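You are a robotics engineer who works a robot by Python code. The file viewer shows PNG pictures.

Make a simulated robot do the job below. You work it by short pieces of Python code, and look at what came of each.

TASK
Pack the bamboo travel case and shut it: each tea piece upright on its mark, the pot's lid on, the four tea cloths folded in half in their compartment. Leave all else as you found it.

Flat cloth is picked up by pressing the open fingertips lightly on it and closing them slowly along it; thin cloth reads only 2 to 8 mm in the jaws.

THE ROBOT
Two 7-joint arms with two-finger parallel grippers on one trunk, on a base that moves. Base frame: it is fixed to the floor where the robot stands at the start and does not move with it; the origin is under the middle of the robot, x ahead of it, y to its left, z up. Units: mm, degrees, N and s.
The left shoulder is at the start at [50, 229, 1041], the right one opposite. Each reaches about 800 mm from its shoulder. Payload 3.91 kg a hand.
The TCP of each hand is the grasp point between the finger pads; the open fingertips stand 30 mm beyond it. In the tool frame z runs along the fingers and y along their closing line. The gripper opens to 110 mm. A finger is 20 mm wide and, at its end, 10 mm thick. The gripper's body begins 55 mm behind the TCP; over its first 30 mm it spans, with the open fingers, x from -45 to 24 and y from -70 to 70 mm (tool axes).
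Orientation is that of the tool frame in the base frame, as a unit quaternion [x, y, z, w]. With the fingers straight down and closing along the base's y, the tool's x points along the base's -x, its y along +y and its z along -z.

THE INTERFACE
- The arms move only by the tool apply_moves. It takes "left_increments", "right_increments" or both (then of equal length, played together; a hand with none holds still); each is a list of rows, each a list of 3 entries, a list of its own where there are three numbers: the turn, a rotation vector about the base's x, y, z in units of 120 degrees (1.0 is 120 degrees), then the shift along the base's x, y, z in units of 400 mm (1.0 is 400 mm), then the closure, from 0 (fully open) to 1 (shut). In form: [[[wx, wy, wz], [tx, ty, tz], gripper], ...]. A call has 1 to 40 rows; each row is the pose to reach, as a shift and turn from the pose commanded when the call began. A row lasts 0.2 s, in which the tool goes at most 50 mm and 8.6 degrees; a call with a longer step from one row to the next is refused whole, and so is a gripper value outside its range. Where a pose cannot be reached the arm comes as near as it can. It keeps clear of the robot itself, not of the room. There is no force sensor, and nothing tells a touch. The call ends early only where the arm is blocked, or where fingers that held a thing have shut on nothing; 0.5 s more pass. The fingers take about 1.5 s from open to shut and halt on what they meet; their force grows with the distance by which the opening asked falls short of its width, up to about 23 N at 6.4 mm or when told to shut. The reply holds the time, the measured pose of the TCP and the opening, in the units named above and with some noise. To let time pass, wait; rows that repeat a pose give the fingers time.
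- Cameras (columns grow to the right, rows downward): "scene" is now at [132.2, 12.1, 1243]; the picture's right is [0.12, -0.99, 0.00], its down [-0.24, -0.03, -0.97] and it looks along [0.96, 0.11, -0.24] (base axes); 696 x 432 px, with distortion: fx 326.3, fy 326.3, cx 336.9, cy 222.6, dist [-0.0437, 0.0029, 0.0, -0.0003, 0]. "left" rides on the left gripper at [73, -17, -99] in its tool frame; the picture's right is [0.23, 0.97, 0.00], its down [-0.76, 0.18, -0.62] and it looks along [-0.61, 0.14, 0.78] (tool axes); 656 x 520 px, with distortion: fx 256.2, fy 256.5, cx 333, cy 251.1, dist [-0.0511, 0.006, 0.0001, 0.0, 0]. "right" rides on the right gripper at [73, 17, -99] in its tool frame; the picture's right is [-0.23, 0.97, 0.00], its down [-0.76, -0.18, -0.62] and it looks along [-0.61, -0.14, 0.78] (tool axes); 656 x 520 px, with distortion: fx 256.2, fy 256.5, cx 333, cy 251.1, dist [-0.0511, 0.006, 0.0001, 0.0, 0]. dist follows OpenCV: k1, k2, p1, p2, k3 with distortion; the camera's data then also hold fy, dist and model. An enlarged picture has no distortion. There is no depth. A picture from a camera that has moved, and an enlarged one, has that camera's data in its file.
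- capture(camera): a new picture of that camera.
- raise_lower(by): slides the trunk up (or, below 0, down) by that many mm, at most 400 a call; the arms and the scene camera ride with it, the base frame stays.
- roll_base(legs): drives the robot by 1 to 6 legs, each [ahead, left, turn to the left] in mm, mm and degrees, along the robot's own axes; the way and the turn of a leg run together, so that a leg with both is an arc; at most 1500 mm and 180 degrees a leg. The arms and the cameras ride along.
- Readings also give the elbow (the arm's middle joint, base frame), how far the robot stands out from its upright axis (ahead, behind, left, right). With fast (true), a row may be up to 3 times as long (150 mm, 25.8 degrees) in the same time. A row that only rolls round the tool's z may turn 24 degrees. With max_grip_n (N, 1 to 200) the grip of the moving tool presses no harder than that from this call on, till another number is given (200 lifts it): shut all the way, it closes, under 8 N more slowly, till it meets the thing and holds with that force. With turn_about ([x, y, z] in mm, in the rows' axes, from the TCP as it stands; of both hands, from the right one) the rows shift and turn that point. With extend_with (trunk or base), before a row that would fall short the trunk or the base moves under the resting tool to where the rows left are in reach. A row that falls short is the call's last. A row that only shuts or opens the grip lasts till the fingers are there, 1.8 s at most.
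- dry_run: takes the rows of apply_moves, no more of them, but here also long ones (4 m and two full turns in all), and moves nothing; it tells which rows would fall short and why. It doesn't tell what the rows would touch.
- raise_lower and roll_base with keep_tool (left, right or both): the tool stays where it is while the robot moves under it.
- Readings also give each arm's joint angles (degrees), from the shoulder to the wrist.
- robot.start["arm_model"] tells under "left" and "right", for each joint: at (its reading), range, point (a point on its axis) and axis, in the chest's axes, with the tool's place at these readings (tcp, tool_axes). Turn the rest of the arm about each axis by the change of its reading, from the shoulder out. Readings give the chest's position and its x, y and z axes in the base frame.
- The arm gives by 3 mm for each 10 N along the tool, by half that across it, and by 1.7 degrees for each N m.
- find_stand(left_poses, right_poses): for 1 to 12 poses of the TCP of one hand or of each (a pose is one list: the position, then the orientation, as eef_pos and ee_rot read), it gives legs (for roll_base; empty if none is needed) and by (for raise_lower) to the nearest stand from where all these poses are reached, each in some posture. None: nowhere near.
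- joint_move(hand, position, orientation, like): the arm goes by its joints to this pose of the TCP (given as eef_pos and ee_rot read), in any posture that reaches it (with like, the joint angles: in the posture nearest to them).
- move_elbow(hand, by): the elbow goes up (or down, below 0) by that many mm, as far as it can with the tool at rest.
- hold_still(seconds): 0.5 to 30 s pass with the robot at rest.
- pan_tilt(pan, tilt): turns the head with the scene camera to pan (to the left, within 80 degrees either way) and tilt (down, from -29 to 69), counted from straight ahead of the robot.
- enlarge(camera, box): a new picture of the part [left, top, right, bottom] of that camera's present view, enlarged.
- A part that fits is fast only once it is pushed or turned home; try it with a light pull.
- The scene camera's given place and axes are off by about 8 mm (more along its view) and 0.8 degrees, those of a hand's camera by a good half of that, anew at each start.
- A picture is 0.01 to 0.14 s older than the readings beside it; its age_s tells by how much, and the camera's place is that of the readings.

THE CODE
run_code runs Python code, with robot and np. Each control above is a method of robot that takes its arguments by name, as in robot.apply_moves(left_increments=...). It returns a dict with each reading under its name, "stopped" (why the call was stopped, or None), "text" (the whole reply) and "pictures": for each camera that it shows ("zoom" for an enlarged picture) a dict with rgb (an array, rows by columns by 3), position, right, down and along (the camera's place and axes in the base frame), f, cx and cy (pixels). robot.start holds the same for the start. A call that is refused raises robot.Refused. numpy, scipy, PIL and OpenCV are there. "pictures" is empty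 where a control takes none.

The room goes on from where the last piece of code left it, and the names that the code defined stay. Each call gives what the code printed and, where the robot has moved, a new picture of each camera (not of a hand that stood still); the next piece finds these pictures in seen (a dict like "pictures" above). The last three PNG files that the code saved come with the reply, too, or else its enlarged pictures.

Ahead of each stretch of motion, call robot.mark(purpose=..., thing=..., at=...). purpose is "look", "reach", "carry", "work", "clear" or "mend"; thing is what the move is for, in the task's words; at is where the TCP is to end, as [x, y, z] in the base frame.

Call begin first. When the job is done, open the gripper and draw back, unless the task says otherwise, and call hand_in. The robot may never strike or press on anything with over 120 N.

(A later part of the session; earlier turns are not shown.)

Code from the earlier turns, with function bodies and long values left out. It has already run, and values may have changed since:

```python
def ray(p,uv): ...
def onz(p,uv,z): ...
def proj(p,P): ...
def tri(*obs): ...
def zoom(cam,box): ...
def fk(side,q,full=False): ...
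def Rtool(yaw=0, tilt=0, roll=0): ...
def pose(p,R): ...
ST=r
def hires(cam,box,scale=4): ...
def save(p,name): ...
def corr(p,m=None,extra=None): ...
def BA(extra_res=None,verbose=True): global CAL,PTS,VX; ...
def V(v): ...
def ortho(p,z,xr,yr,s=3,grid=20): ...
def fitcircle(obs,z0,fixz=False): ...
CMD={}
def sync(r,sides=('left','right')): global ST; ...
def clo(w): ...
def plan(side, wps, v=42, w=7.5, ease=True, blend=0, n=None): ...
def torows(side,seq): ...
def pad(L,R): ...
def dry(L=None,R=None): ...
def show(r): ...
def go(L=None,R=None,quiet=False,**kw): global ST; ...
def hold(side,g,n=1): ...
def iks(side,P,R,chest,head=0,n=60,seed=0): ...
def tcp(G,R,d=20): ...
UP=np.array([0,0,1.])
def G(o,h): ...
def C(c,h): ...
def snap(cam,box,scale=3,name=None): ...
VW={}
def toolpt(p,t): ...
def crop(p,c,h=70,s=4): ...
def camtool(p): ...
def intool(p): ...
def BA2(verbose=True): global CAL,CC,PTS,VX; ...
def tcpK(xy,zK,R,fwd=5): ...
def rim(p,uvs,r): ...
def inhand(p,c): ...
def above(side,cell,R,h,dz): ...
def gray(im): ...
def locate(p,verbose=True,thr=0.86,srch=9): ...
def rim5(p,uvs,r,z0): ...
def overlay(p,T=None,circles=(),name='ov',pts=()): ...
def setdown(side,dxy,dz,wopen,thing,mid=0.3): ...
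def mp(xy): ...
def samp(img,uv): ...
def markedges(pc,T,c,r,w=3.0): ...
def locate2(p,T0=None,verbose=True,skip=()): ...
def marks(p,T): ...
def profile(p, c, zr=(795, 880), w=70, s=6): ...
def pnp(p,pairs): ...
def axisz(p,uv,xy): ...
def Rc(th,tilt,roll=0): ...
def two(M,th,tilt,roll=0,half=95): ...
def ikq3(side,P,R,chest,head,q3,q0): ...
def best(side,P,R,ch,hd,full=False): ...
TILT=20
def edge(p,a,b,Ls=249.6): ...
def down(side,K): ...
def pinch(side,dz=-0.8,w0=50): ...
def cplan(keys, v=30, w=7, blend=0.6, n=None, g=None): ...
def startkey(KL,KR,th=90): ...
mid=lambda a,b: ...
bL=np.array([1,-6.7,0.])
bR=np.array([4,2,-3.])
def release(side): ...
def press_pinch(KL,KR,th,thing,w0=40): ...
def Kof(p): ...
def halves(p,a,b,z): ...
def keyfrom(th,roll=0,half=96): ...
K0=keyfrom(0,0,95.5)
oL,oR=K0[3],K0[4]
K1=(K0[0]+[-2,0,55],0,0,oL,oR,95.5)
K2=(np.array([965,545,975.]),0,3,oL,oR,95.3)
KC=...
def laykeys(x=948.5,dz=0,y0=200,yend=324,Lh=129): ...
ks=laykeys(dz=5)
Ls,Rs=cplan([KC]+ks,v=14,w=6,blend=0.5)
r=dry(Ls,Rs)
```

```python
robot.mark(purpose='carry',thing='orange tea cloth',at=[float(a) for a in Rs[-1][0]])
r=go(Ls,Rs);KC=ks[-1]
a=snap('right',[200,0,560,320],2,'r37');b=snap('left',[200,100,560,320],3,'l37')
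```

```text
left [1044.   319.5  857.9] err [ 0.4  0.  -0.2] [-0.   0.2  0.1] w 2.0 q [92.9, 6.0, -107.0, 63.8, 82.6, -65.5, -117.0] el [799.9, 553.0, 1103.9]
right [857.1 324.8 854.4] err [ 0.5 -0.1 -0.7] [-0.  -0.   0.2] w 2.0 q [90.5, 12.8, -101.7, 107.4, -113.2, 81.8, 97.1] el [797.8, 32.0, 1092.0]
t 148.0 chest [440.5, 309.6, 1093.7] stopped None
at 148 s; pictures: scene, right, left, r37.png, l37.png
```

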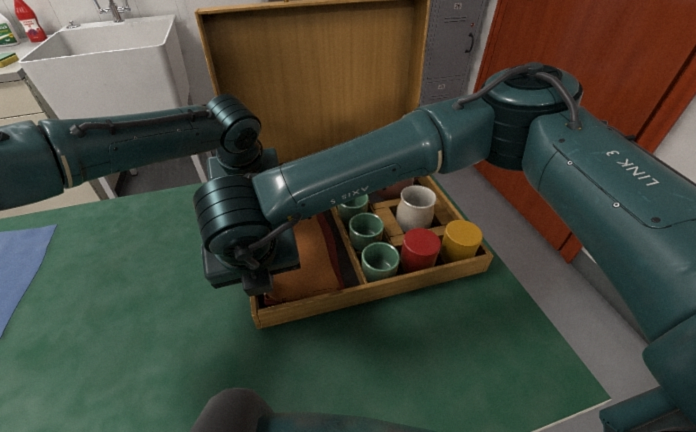

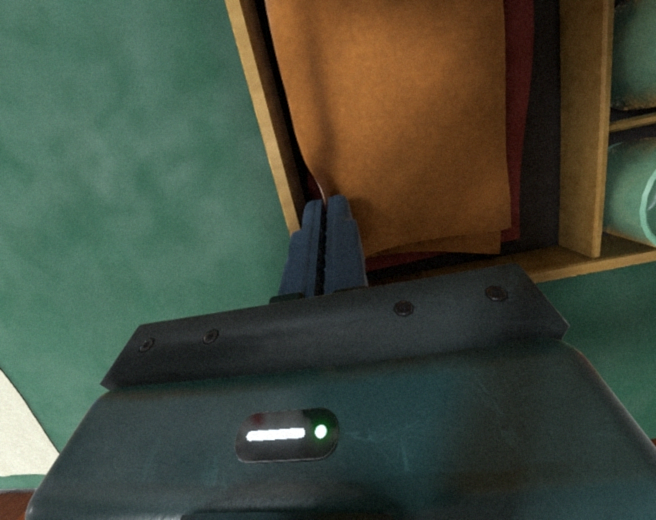

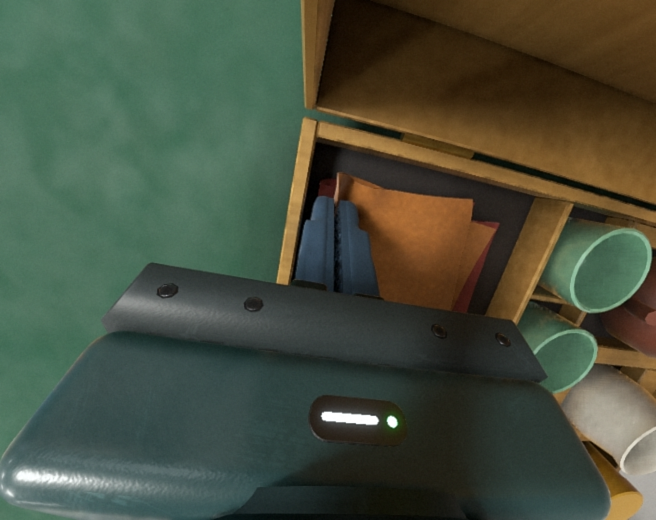

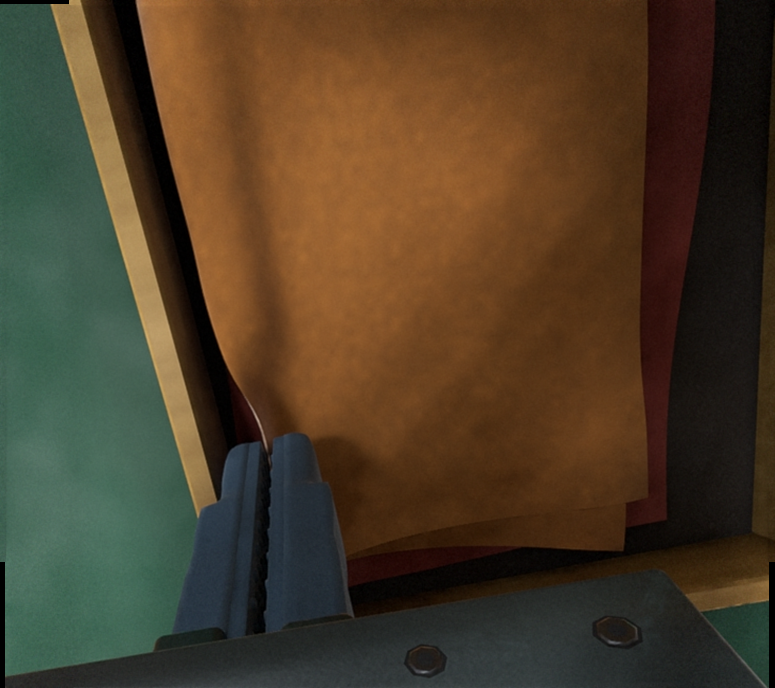

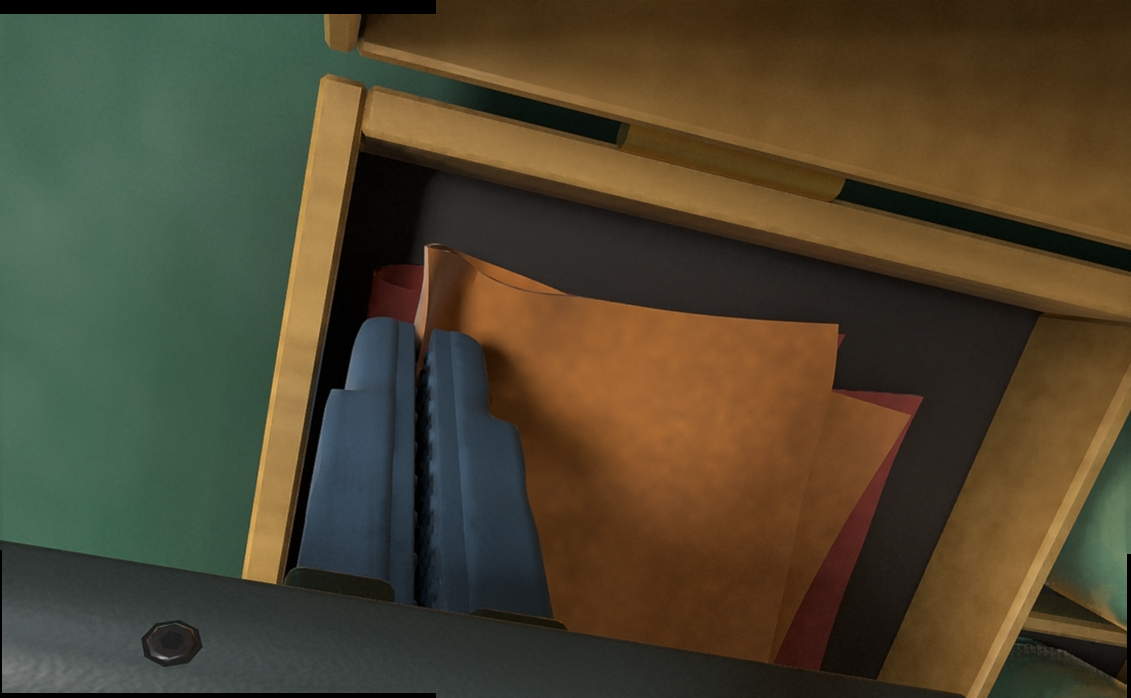

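```python
robot.mark(purpose='clear',thing='orange tea cloth',at=[float(a) for a in CMD['right'][0]+75*UP])
r=go(release('left'),release('right'))
a=snap('right',[200,0,560,320],2,'r38');b=snap('left',[200,100,560,320],2.5,'l38')
for nm,M in (('cream',(721,838,800)),('blue',(1004,843,800))):
  for tl_ in (20,25):
    l,r_,R=two(M,90,tl_)
    q=robot.find_stand(left_poses=[pose(l,R)],right_poses=[pose(r_,R)]);print(nm,tl_,q['legs'],q['by'])
for y in (640,700,760):
    q=robot.find_stand(left_poses=[pose([1030,y+229,830],Rtool())],right_poses=[pose([1030,y-229,830],Rtool())]);print(y,q['legs'],q['by'])
```

```text
left [1043.3  314.6  933.3] err [-0.3  0.1  0.2] [-0.1  0.2 -0.1] w 13.3 q [98.9, 6.3, -101.9, 64.4, 86.0, -73.0, -119.3] el [797.0, 554.9, 1138.2]
right [856.5 319.9 930.3] err [-0.1  0.   0.2] [-0.  -0.   0.1] w 12.9 q [97.3, 14.8, -94.3, 109.4, -104.1, 87.7, 94.2] el [794.0, 22.1, 1131.0]
t 149.7 chest [440.5, 309.6, 1093.7] stopped None
cream 20 [[0.0, 225.0, 0.0]] 0.0
cream 25 [[0.0, 150.0, 0.0]] 0.0
blue 20 [[1050.0, 450.0, 0.0]] 0.0
blue 25 [[1050.0, 450.0, 0.0]] 0.0
640 [[0.0, 300.0, 0.0]] -100.0
700 [[0.0, 300.0, 0.0]] -100.0
760 [[1050.0, 450.0, 0.0]] -100.0
at 150 s; pictures: scene, right, left, r38.png, l38.png
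```

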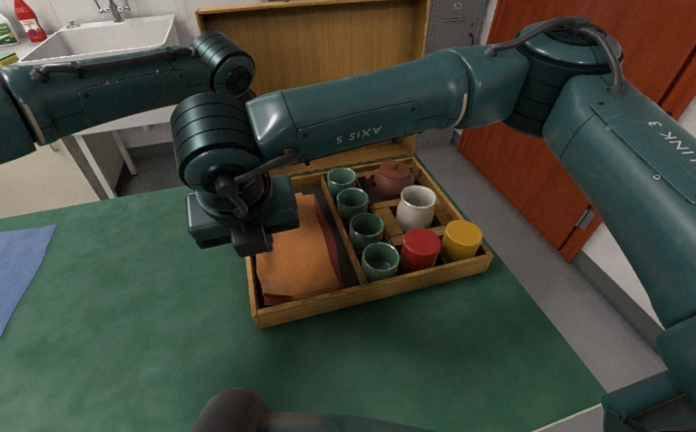

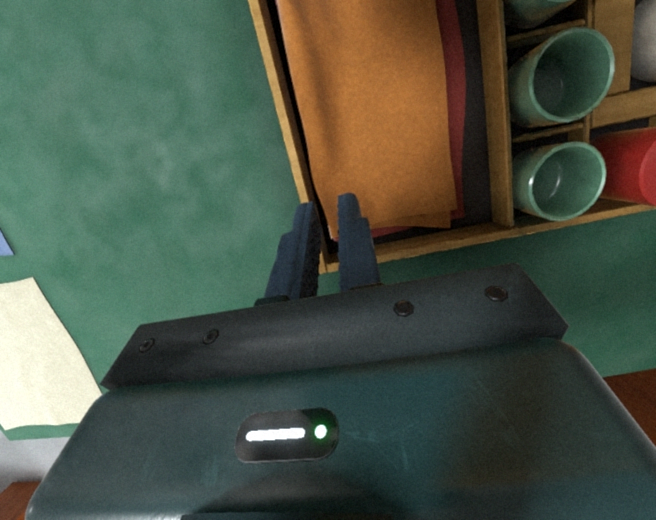

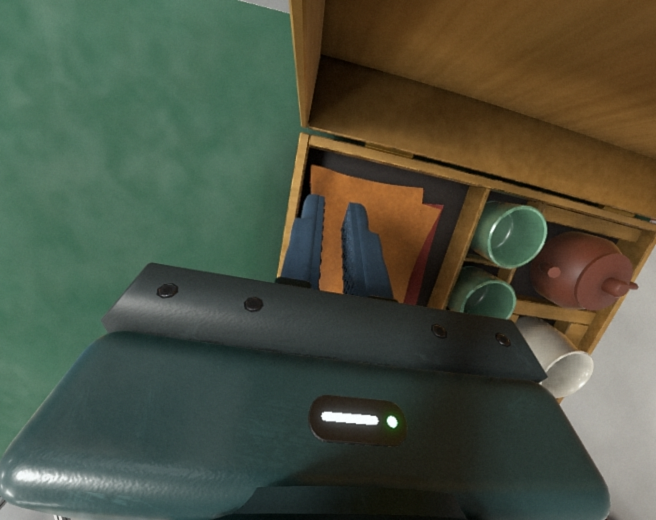

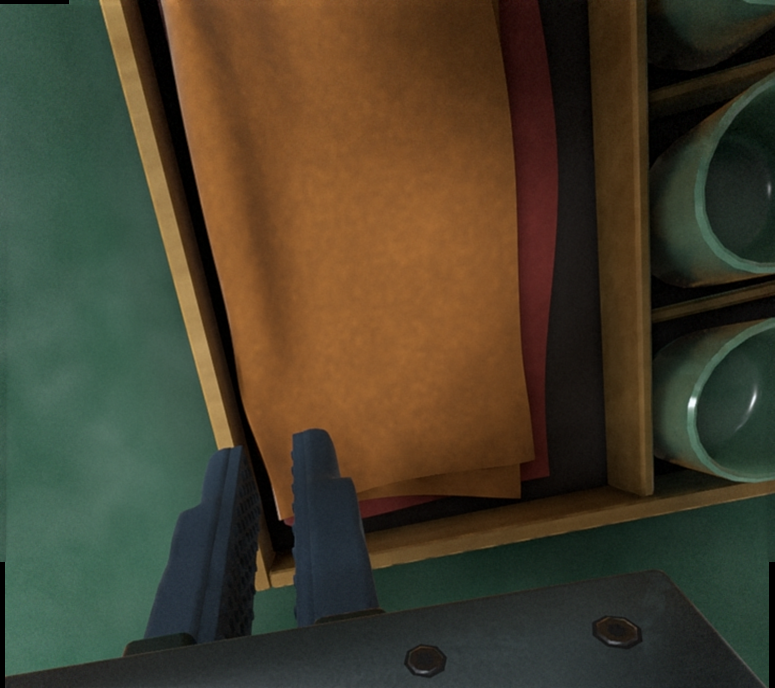

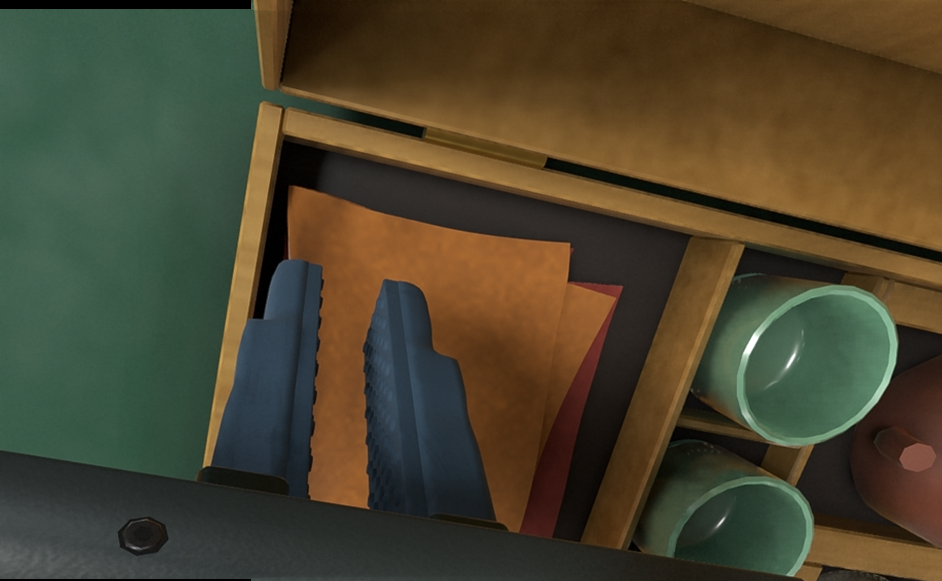

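```python
robot.mark(purpose='reach',thing='cream tea cloth',at=[721,742,830])
r=robot.roll_base(legs=[[0,245,0]]);sync(r);show(r);print(r['robot x, y, heading'])
pL=np.array([1,-3,2.]);pR=np.array([0,4,-2.])
KC=keyfrom(1,1,95);KH=(np.array([722,838,860.]),90,0,pL,pR,96)
Ls,Rs=cplan([KC,(np.array([840,740,900.]),48,0,pL,pR,96),KH],v=40,w=7.5,blend=1.0,g=clo(40))
if not r['stopped'] and 'every row' in dry(Ls+[(Ls[-1][0]-60*UP,)+Ls[-1][1:]],Rs+[(Rs[-1][0]-60*UP,)+Rs[-1][1:]])['text']:
    r=go(Ls,Rs)
    a=snap('right',[90,0,600,330],2,'r39');b=snap('left',[60,60,600,330],2,'l39')
```

```text
left [1042.6  568.2  933.1] err [0. 0. 0.] [0. 0. 0.] w 13.3 q [98.9, 6.3, -101.9, 64.4, 86.0, -73.0, -119.3] el [795.0, 807.9, 1137.9]
right [855.6 573.  930.3] err [0. 0. 0.] [0. 0. 0.] w 12.9 q [97.3, 14.8, -94.3, 109.4, -104.1, 87.7, 94.2] el [792.8, 274.9, 1131.0]
t 152.5 chest [439.6, 562.0, 1094.0] stopped None
[440.8, 564.4, 0.2]
every row is in reach
left [722.2 929.8 892.9] err [-0.8 -0.3 -0.7] [ 0.3 -0.1 -0.2] w 40.2 q [110.0, 84.2, -116.4, 140.3, 74.5, -100.9, -35.2] el [535.9, 1098.0, 1103.1]
right [721.4 745.1 889.2] err [-0.6 -0.  -0.4] [-0.  -0.1  0.2] w 40.2 q [88.8, -6.5, -93.8, 101.4, -98.6, 67.8, 19.5] el [795.8, 389.8, 1086.0]
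t 155.8 chest [439.6, 562.2, 1094.3] stopped None
at 156 s; pictures: scene, right, left, r39.png, l39.png
```

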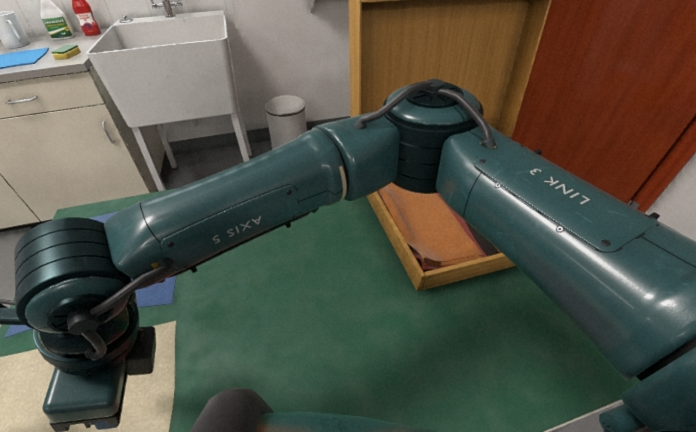

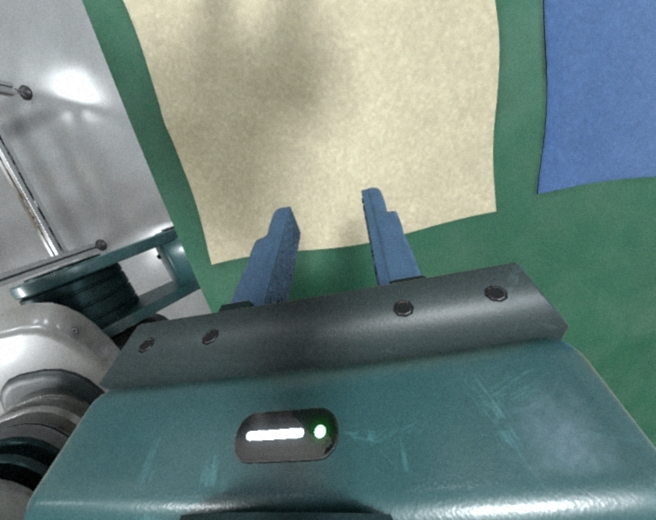

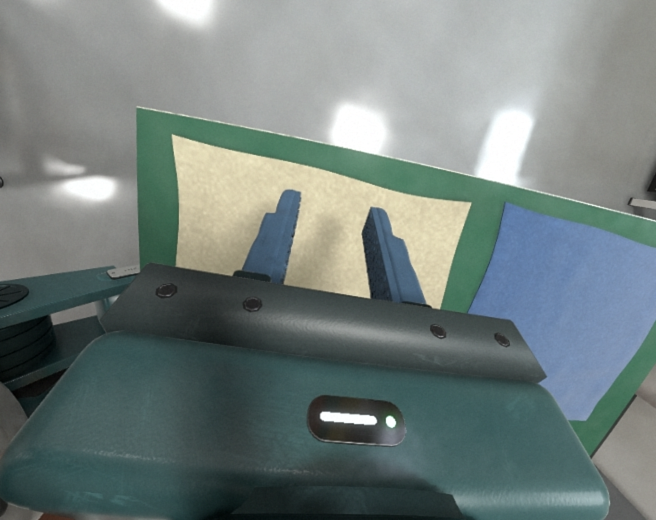

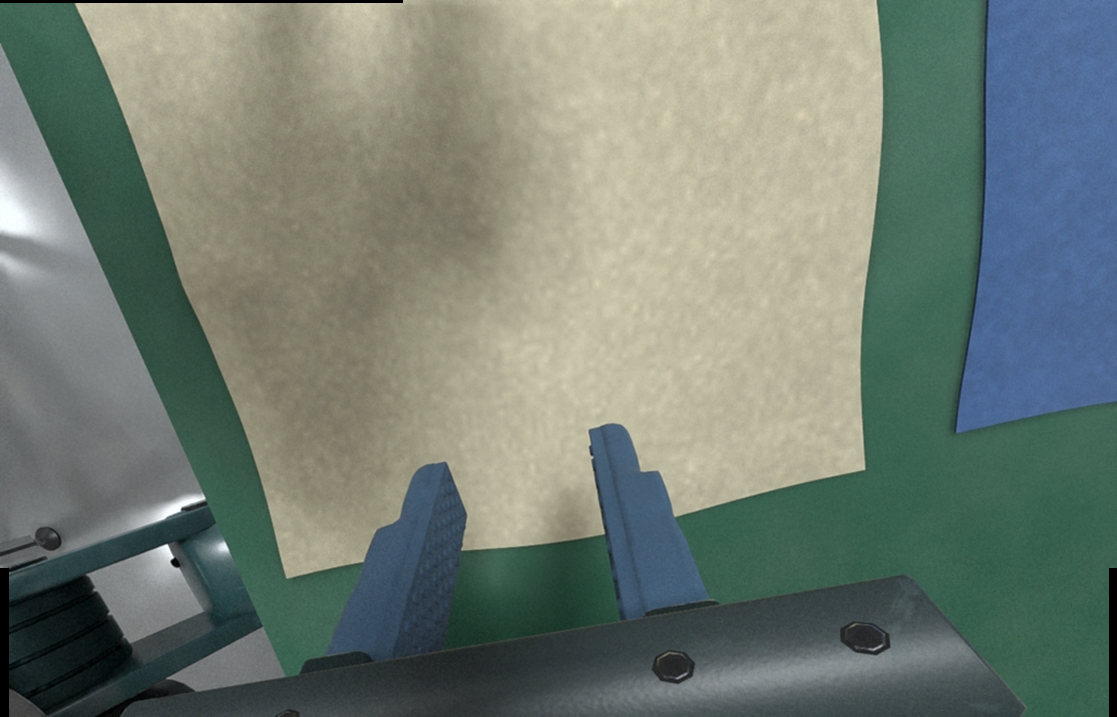

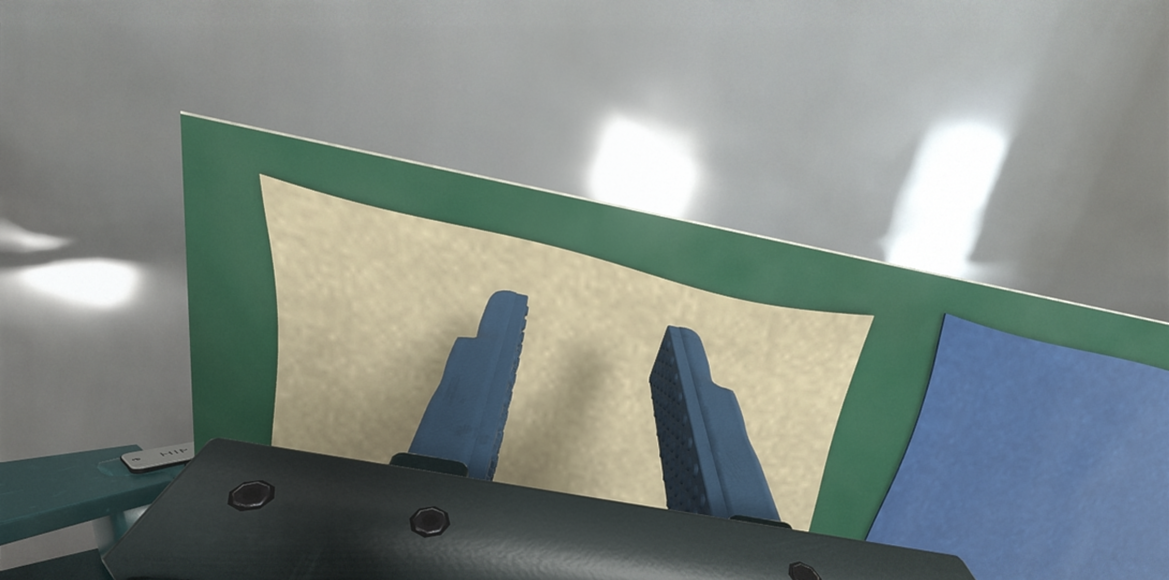

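```python
ra,rb=edge(VW['r39'],(287,578),(865,470))
la,lb=edge(VW['l39'],(259,174),(874,316))
pc=corr(VW['r39']);er=[onz(pc,uv,ra[2])[:2] for uv in [(540,545),(262,480),(861,390)]];print(er)
pc=corr(VW['l39']);el=[onz(pc,uv,la[2])[:2] for uv in [(580,253),(274,270),(843,410)]];print(el)
mr=(er[1][0]+er[2][0])/2;ml=(el[1][0]+el[2][0])/2;print(mr,ml)
KL=np.array([ml+6,(la[1]+lb[1])/2-30,la[2]-1.3]);KR=np.array([mr+6,(ra[1]+rb[1])/2+28,ra[2]-1.5]);print(KL,KR)
KL,KR=press_pinch(KL,KR,90,'cream tea cloth')
a=snap('right',[130,30,560,310],2.5,'r40');b=snap('left',[100,60,560,300],2.5,'l40')
```

```text
right [595.8 723.  799.2] [845.4 721.1 799.2] mid [720.6 722.1 799.2]
left [597.6 966.  803.3] [847.2 964.  803.3] mid [722.4 965.  803.3]
[array([713.6, 715.9]), array([601.9, 768.2]), array([844.7, 751.9])]
[array([717.4, 963.2]), array([603.3, 932.8]), array([849.3, 920.8])]
723.2988518420077 726.31633783456
[732.3 935.  802. ] [729.3 750.1 797.7]
left [732.2 933.9 834.3] err [-0.1 -0.2  0.7] [ 0.2 -0.1 -0.2] w 40.2 q [100.9, 81.0, -121.1, 135.5, 65.0, -91.4, -33.1] el [553.1, 1095.0, 1096.0]
right [729.2 749.5 830.2] err [-0.1  0.3  0.9] [ 0.  -0.2  0.2] w 39.8 q [83.1, -7.3, -100.1, 97.4, -104.3, 62.7, 17.9] el [792.9, 394.0, 1054.1]
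t 157.6 chest [439.4, 562.0, 1094.5] stopped None
left [733.8 933.6 834.4] err [ 1.5 -0.5  2.3] [-0.1 -0.3 -0.3] w 2.3 q [100.7, 81.0, -120.8, 135.3, 65.1, -91.1, -33.4] el [553.1, 1095.0, 1096.0]
right [730.  749.6 830.1] err [0.7 0.4 2.1] [-0.  -0.1  0.1] w 2.0 q [83.0, -7.4, -100.0, 97.1, -104.1, 62.7, 17.7] el [792.9, 394.0, 1054.1]
t 163.1 chest [439.4, 561.9, 1094.3] stopped None
at 163 s; pictures: scene, right, left, r40.png, l40.png
```

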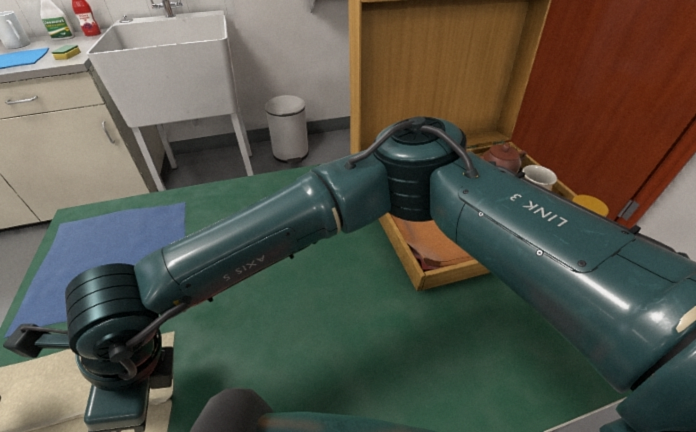

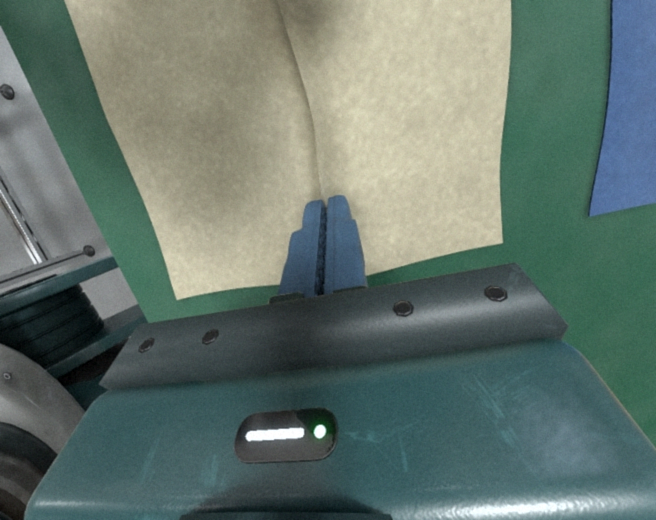

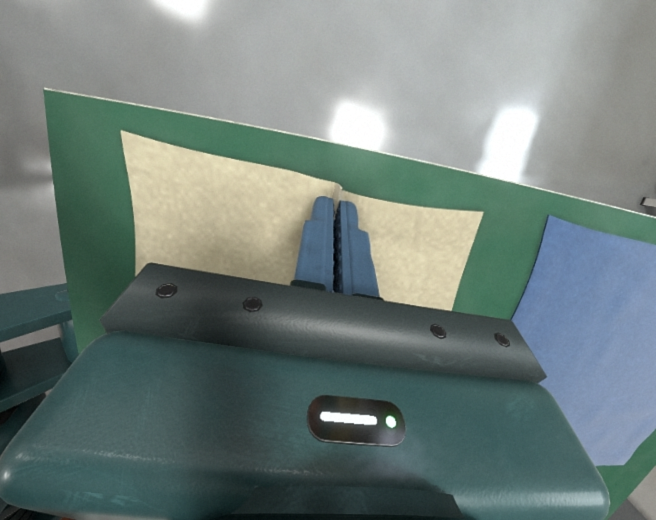

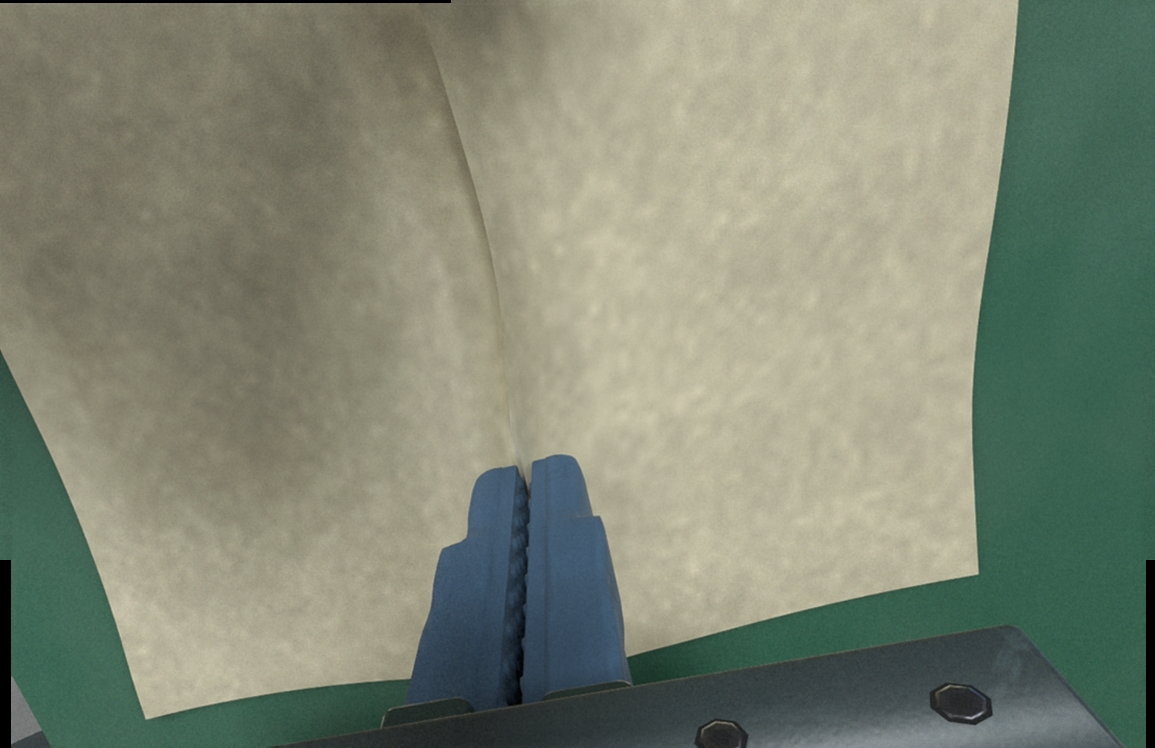

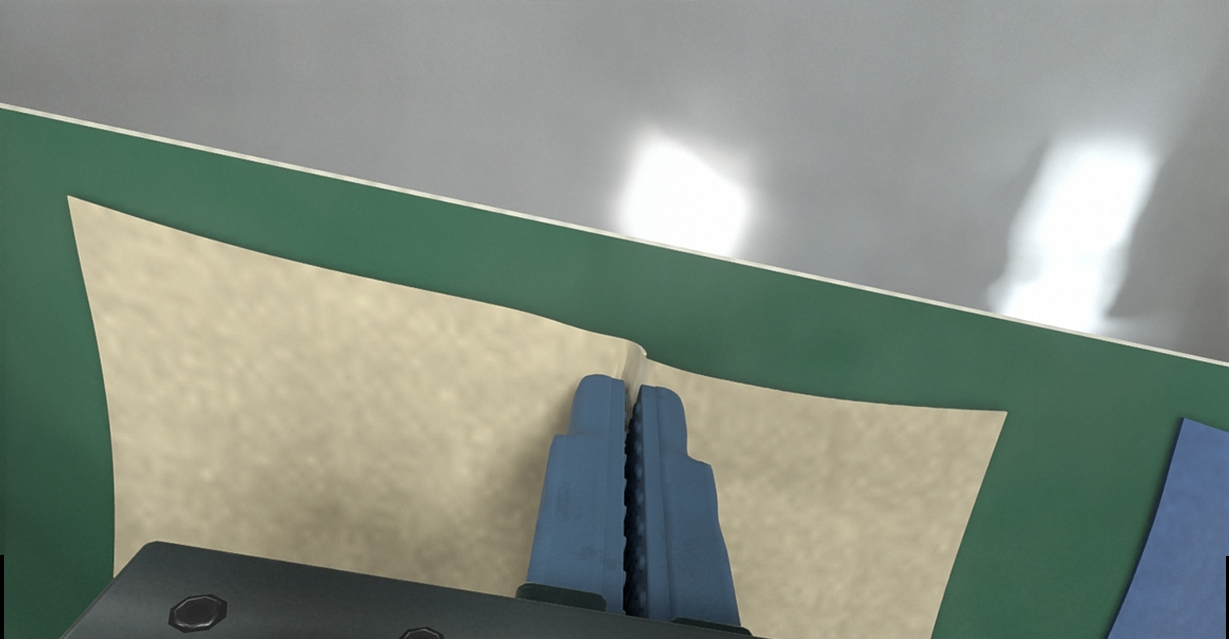

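```python
halves(VW['r40'],(146,719),(979,574),799.2);halves(VW['l40'],(67,196),(1007,412),803.3)
```

```text
right [608.4 723.  799.2] [827.9 722.  799.2] K [730.1 750.4 798.5] bottom half 121.7 top half 97.8
left [612.1 966.7 803.3] [829.9 964.1 803.3] K [734.  934.4 802.8] bottom half 122.0 top half 95.8
at 163 s; pictures: none, as the robot has not moved
```

```python
K0=keyfrom(90,0,96);oL,oR=K0[3],K0[4];print(oL,oR)
K1=(K0[0]+[3,0,55],90,0,oL,oR,96);K2=(np.array([800,800,965.]),70,0,oL*.8+bL*.2,oR*.8+bR*.2,95.7)
Ls,Rs=cplan([K0,K1,K2],v=23,w=5)
r=dry(Ls,Rs)
if 'every row' in r['text']:
    robot.mark(purpose='carry',thing='cream tea cloth',at=[853,320,861])
    r=go(Ls,Rs)
    if min(r['left_gripper_width'],r['right_gripper_width'])>1:
        r=robot.roll_base(legs=[[0,-250,0]]);sync(r);show(r);print(r['robot x, y, heading'])
        KC=keyfrom(70,0,95.7)
        K3=(np.array([895,430,988.]),36,3,mid(oL,bL),mid(oR,bR),95.3);K4=(np.array([949,295,990.]),2,8,bL,bR,95);K5=(np.array([948.5,235,970.]),1,12,bL,bR,95)
        Ls,Rs=cplan([KC,K3,K4,K5],v=28,w=6,blend=1.0)
        if not r['stopped'] and 'every row' in dry(Ls,Rs)['text']:
            r=go(Ls,Rs);KC=K5
            b=hires('scene',[220,130,400,340],3);save(b,'s41')
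            a=snap('right',[100,0,560,320],2,'r41');b=snap('left',[100,60,560,320],2,'l41')
```

```text
[ 1.5 -3.5  2. ] [-1.5  3.5 -2. ]
every row is in reach
left [833.5 885.3 998.5] err [-0.3  0.4  0.2] [ 0.1 -0.  -0.3] w 2.3 q [118.4, 63.5, -106.3, 121.2, 88.8, -103.1, -56.5] el [625.9, 1060.9, 1162.9]
right [766.5 712.9 994.7] err [-0.1  0.4  0.3] [-0.2  0.2  0.1] w 2.0 q [100.1, -0.4, -83.9, 101.8, -89.7, 77.3, 34.2] el [795.0, 357.0, 1150.0]
t 166.0 chest [439.5, 562.3, 1094.1] stopped None
left [834.6 639.7 998.9] err [0. 0. 0.] [0. 0. 0.] w 2.3 q [118.4, 63.4, -106.3, 121.1, 88.8, -103.2, -56.5] el [628.0, 816.0, 1163.0]
right [767.8 467.5 994.7] err [0. 0. 0.] [0. 0. 0.] w 2.0 q [100.1, -0.4, -83.9, 101.9, -89.8, 77.2, 34.2] el [795.7, 112.0, 1150.0]
t 168.7 chest [440.7, 316.8, 1093.9] stopped None
[442.5, 317.6, 0.2]
every row is in reach
left [1043.5  237.1 1000.9] err [-0.   0.6 -0. ] [ 0.2  0.2 -0.3] w 2.3 q [100.7, -3.9, -92.3, 51.6, 89.7, -73.8, -120.6] el [792.1, 508.1, 1150.0]
right [857.1 242.1 997. ] err [ 0.6  0.2 -0.9] [-0.1  0.1  0.1] w 2.0 q [108.7, 24.8, -94.3, 114.7, -93.6, 97.1, 85.1] el [767.0, -21.0, 1185.0]
t 172.9 chest [440.8, 317.6, 1093.8] stopped None
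at 174 s; pictures: scene, right, left, s41.png, r41.png, l41.png
```

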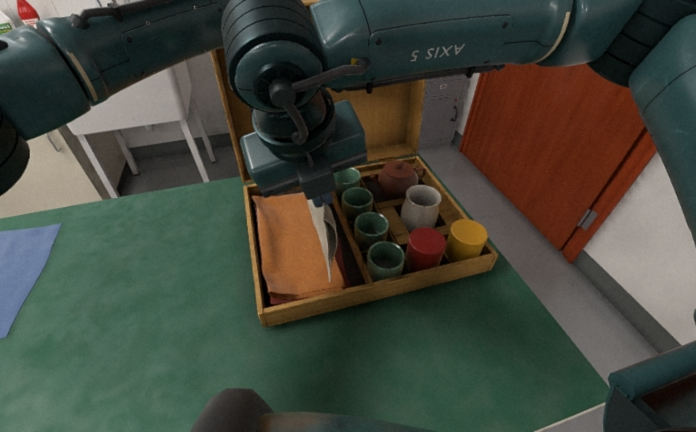

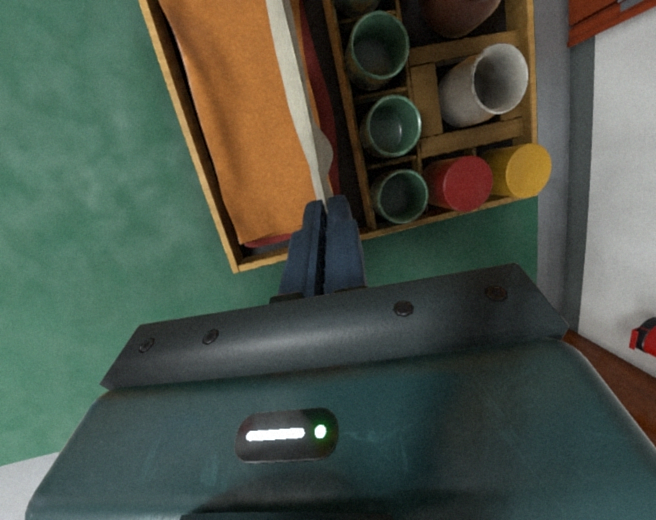

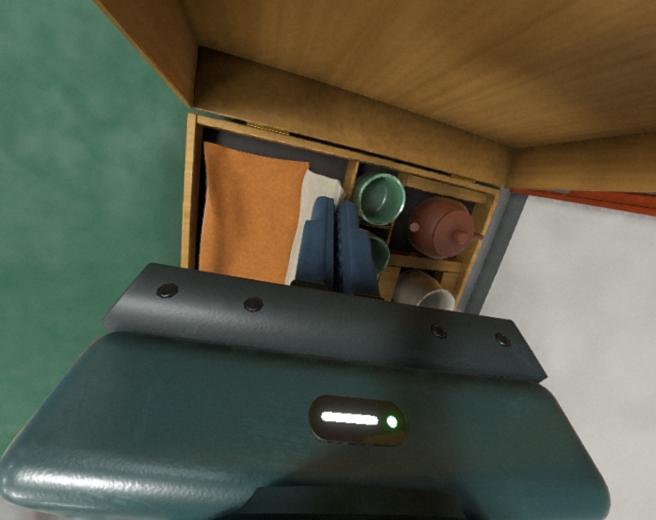

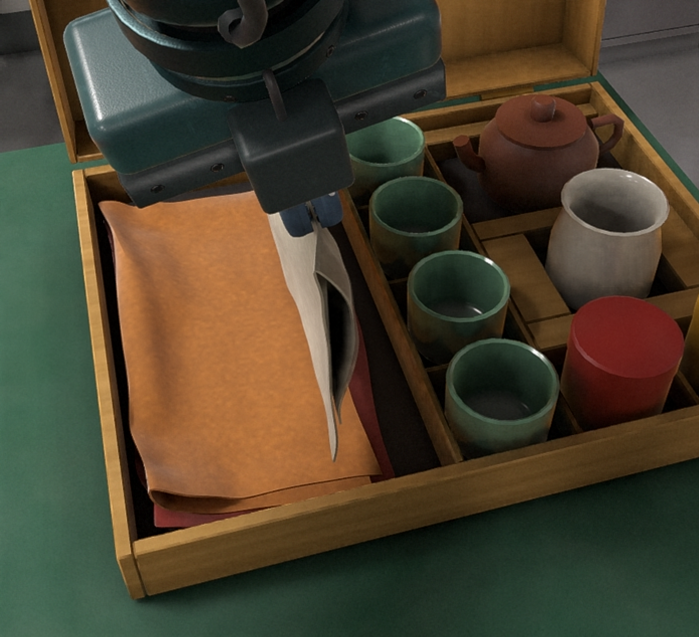

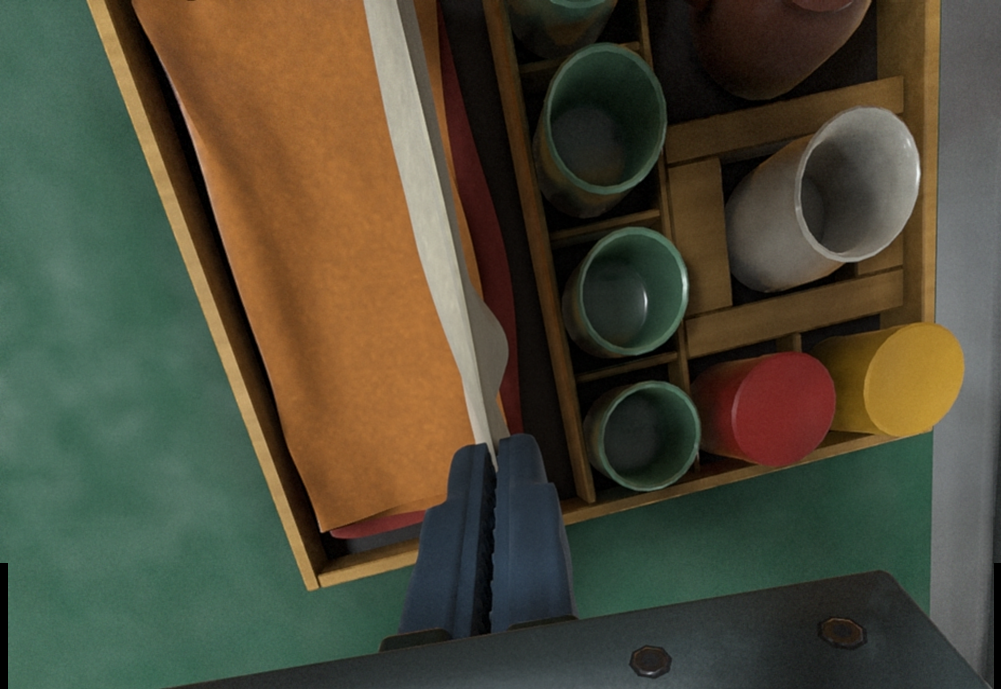

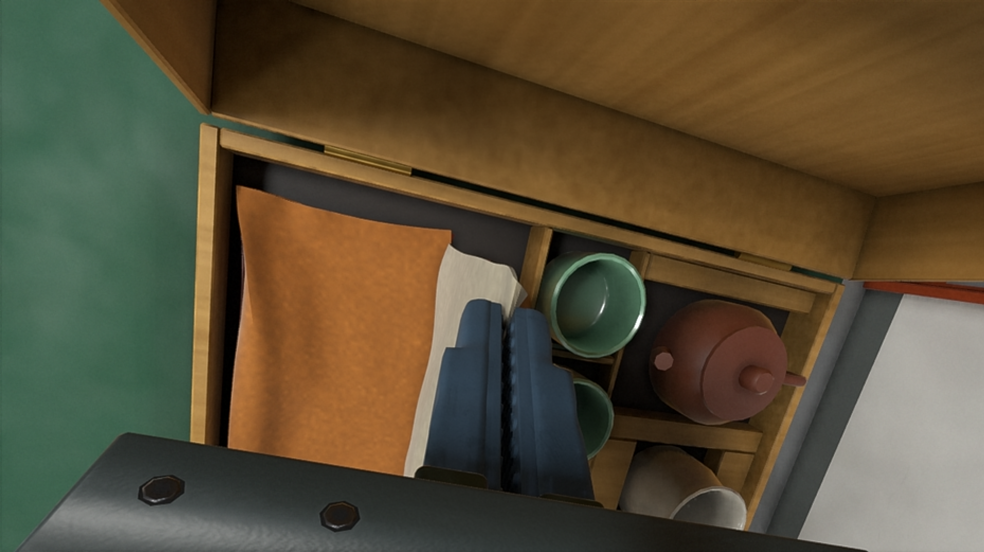

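```python
print('cBL by L',onz(corr(VW['l41']),(201,123),841)-PTS['cBL'],'cFL by R',onz(corr(VW['r41']),(308,591),838)-PTS['cFL'])
ks=[(np.array([948.5,y,z]),1,ro,bL,bR,95) for y,z,ro in [(197,953,14),(197,943,14),(221,915,13),(262,884,9),(292,856,5),(308,841,2),(315,835,1)]]
Ls,Rs=cplan([KC]+ks,v=14,w=6,blend=0.5)
if 'every row' in dry(Ls,Rs)['text']:
    robot.mark(purpose='carry',thing='cream tea cloth',at=[float(a) for a in Rs[-1][0]])
    r=go(Ls,Rs);KC=ks[-1]
    a=snap('right',[200,0,560,320],2,'r42');b=snap('left',[200,100,560,320],3,'l42')
```

```text
cBL by L [-0.3 -7.9  0.2] cFL by R [ 3.3  1.7 -3.6]
every row is in reach
left [1044.2  311.6  866.6] err [ 0.6  1.1 -0. ] [ 0.1 -0.1  0. ] w 2.3 q [92.6, 3.5, -104.8, 61.7, 81.6, -67.6, -116.9] el [800.0, 547.8, 1102.1]
right [857.1 316.8 863.6] err [ 0.5  0.9 -0. ] [-0.1  0.1 -0. ] w 2.0 q [92.5, 15.8, -102.0, 110.1, -111.7, 81.5, 96.8] el [795.8, 24.9, 1102.0]
t 177.5 chest [440.8, 317.5, 1093.7] stopped None
at 178 s; pictures: scene, right, left, r42.png, l42.png
```

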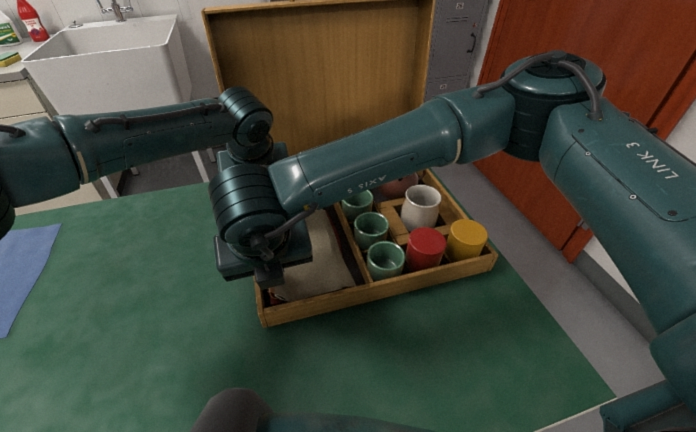

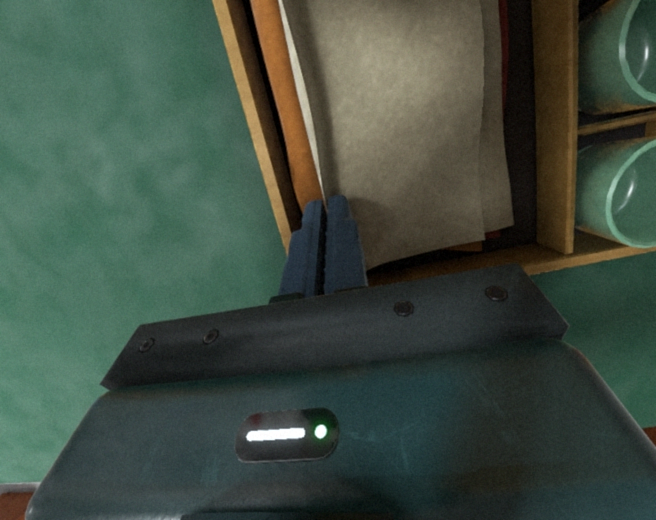

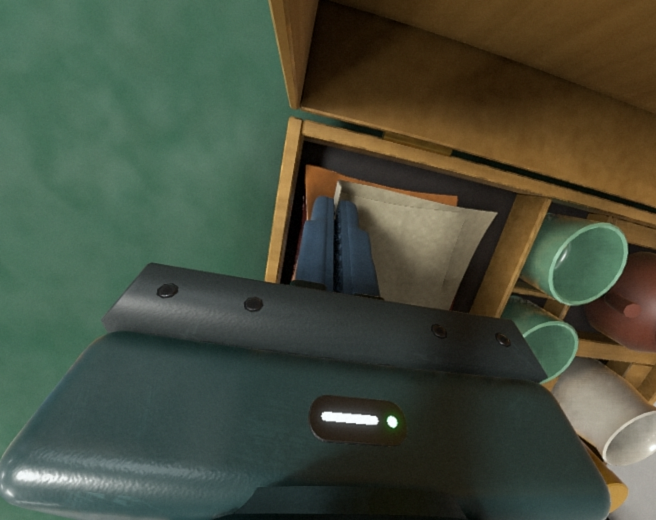

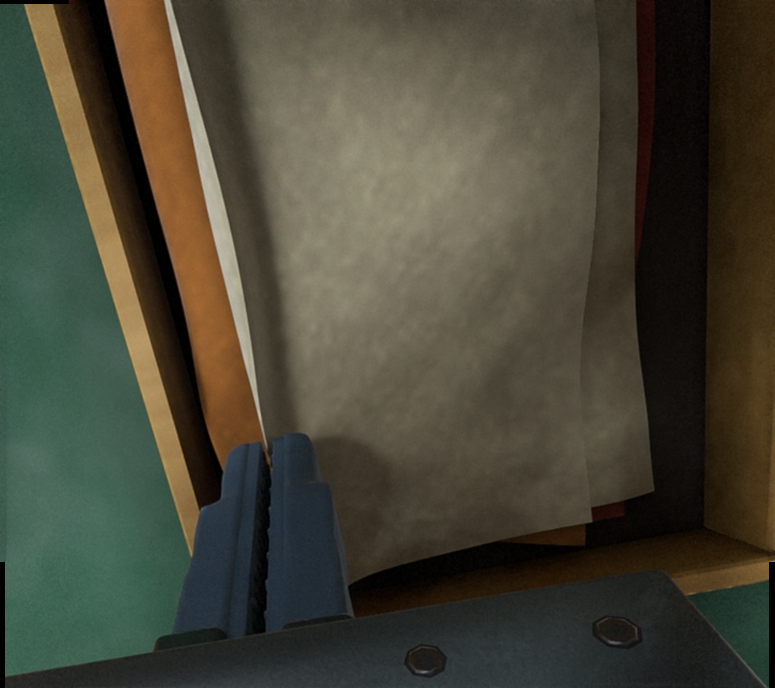

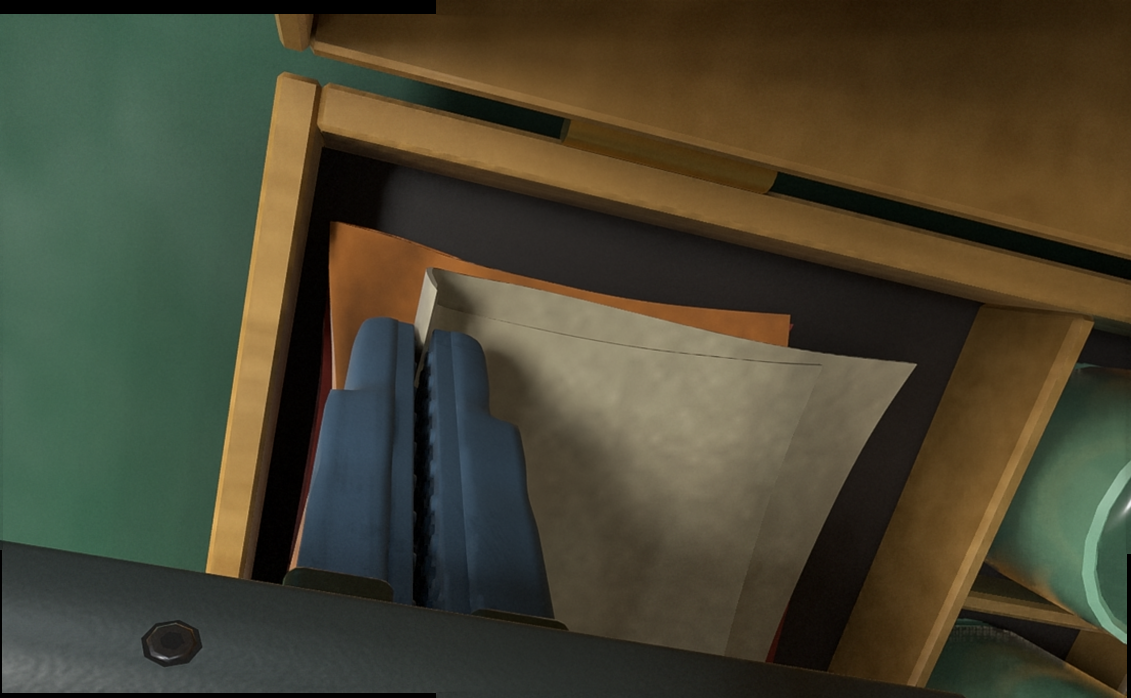

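```python
robot.mark(purpose='clear',thing='cream tea cloth',at=[float(a) for a in CMD['right'][0]+75*UP])
r=go(release('left'),release('right'),quiet=True)
a=snap('right',[200,0,560,320],2,'r43');b=snap('left',[200,100,560,320],2.5,'l43')
robot.mark(purpose='reach',thing='blue tea cloth',at=[1004,750,830])
r=robot.roll_base(legs=[[0,290,0]]);sync(r);show(r);print(r['robot x, y, heading'])
KC=keyfrom(1,1,95);KH=(np.array([1003,845,860.]),90,0,np.array([3,-6,1.]),np.array([3,4,-4.]),96)
Ls,Rs=cplan([KC,(np.array([955,740,900.]),48,0,pL,pR,96),KH],v=40,w=7.5,blend=1.0,g=clo(40))
dry(Ls+[(Ls[-1][0]-65*UP,)+Ls[-1][1:]],Rs+[(Rs[-1][0]-65*UP,)+Rs[-1][1:]])
ch=ST['chest position'];print(best('right',Rs[-1][0]-65*UP,Rs[-1][1],ch,0))
```

```text
left [1042.8  603.7  941.1] err [0. 0. 0.] [0. 0. 0.] w 13.3 q [98.5, 3.4, -99.9, 61.4, 85.0, -74.8, -119.5] el [797.2, 844.9, 1137.0]
right [855.8 609.8 938.7] err [0. 0. 0.] [0. 0. 0.] w 13.3 q [100.0, 17.7, -95.5, 111.5, -101.8, 86.5, 93.7] el [787.0, 312.9, 1143.8]
t 182.3 chest [439.4, 617.0, 1093.8] stopped None
[440.1, 616.0, 0.1]
every row is in reach
(6, [80, -17, -90, 25, -81, 69, -51], [775, 499, 1043])
at 182 s; pictures: scene, right, left, r43.png, l43.png
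```

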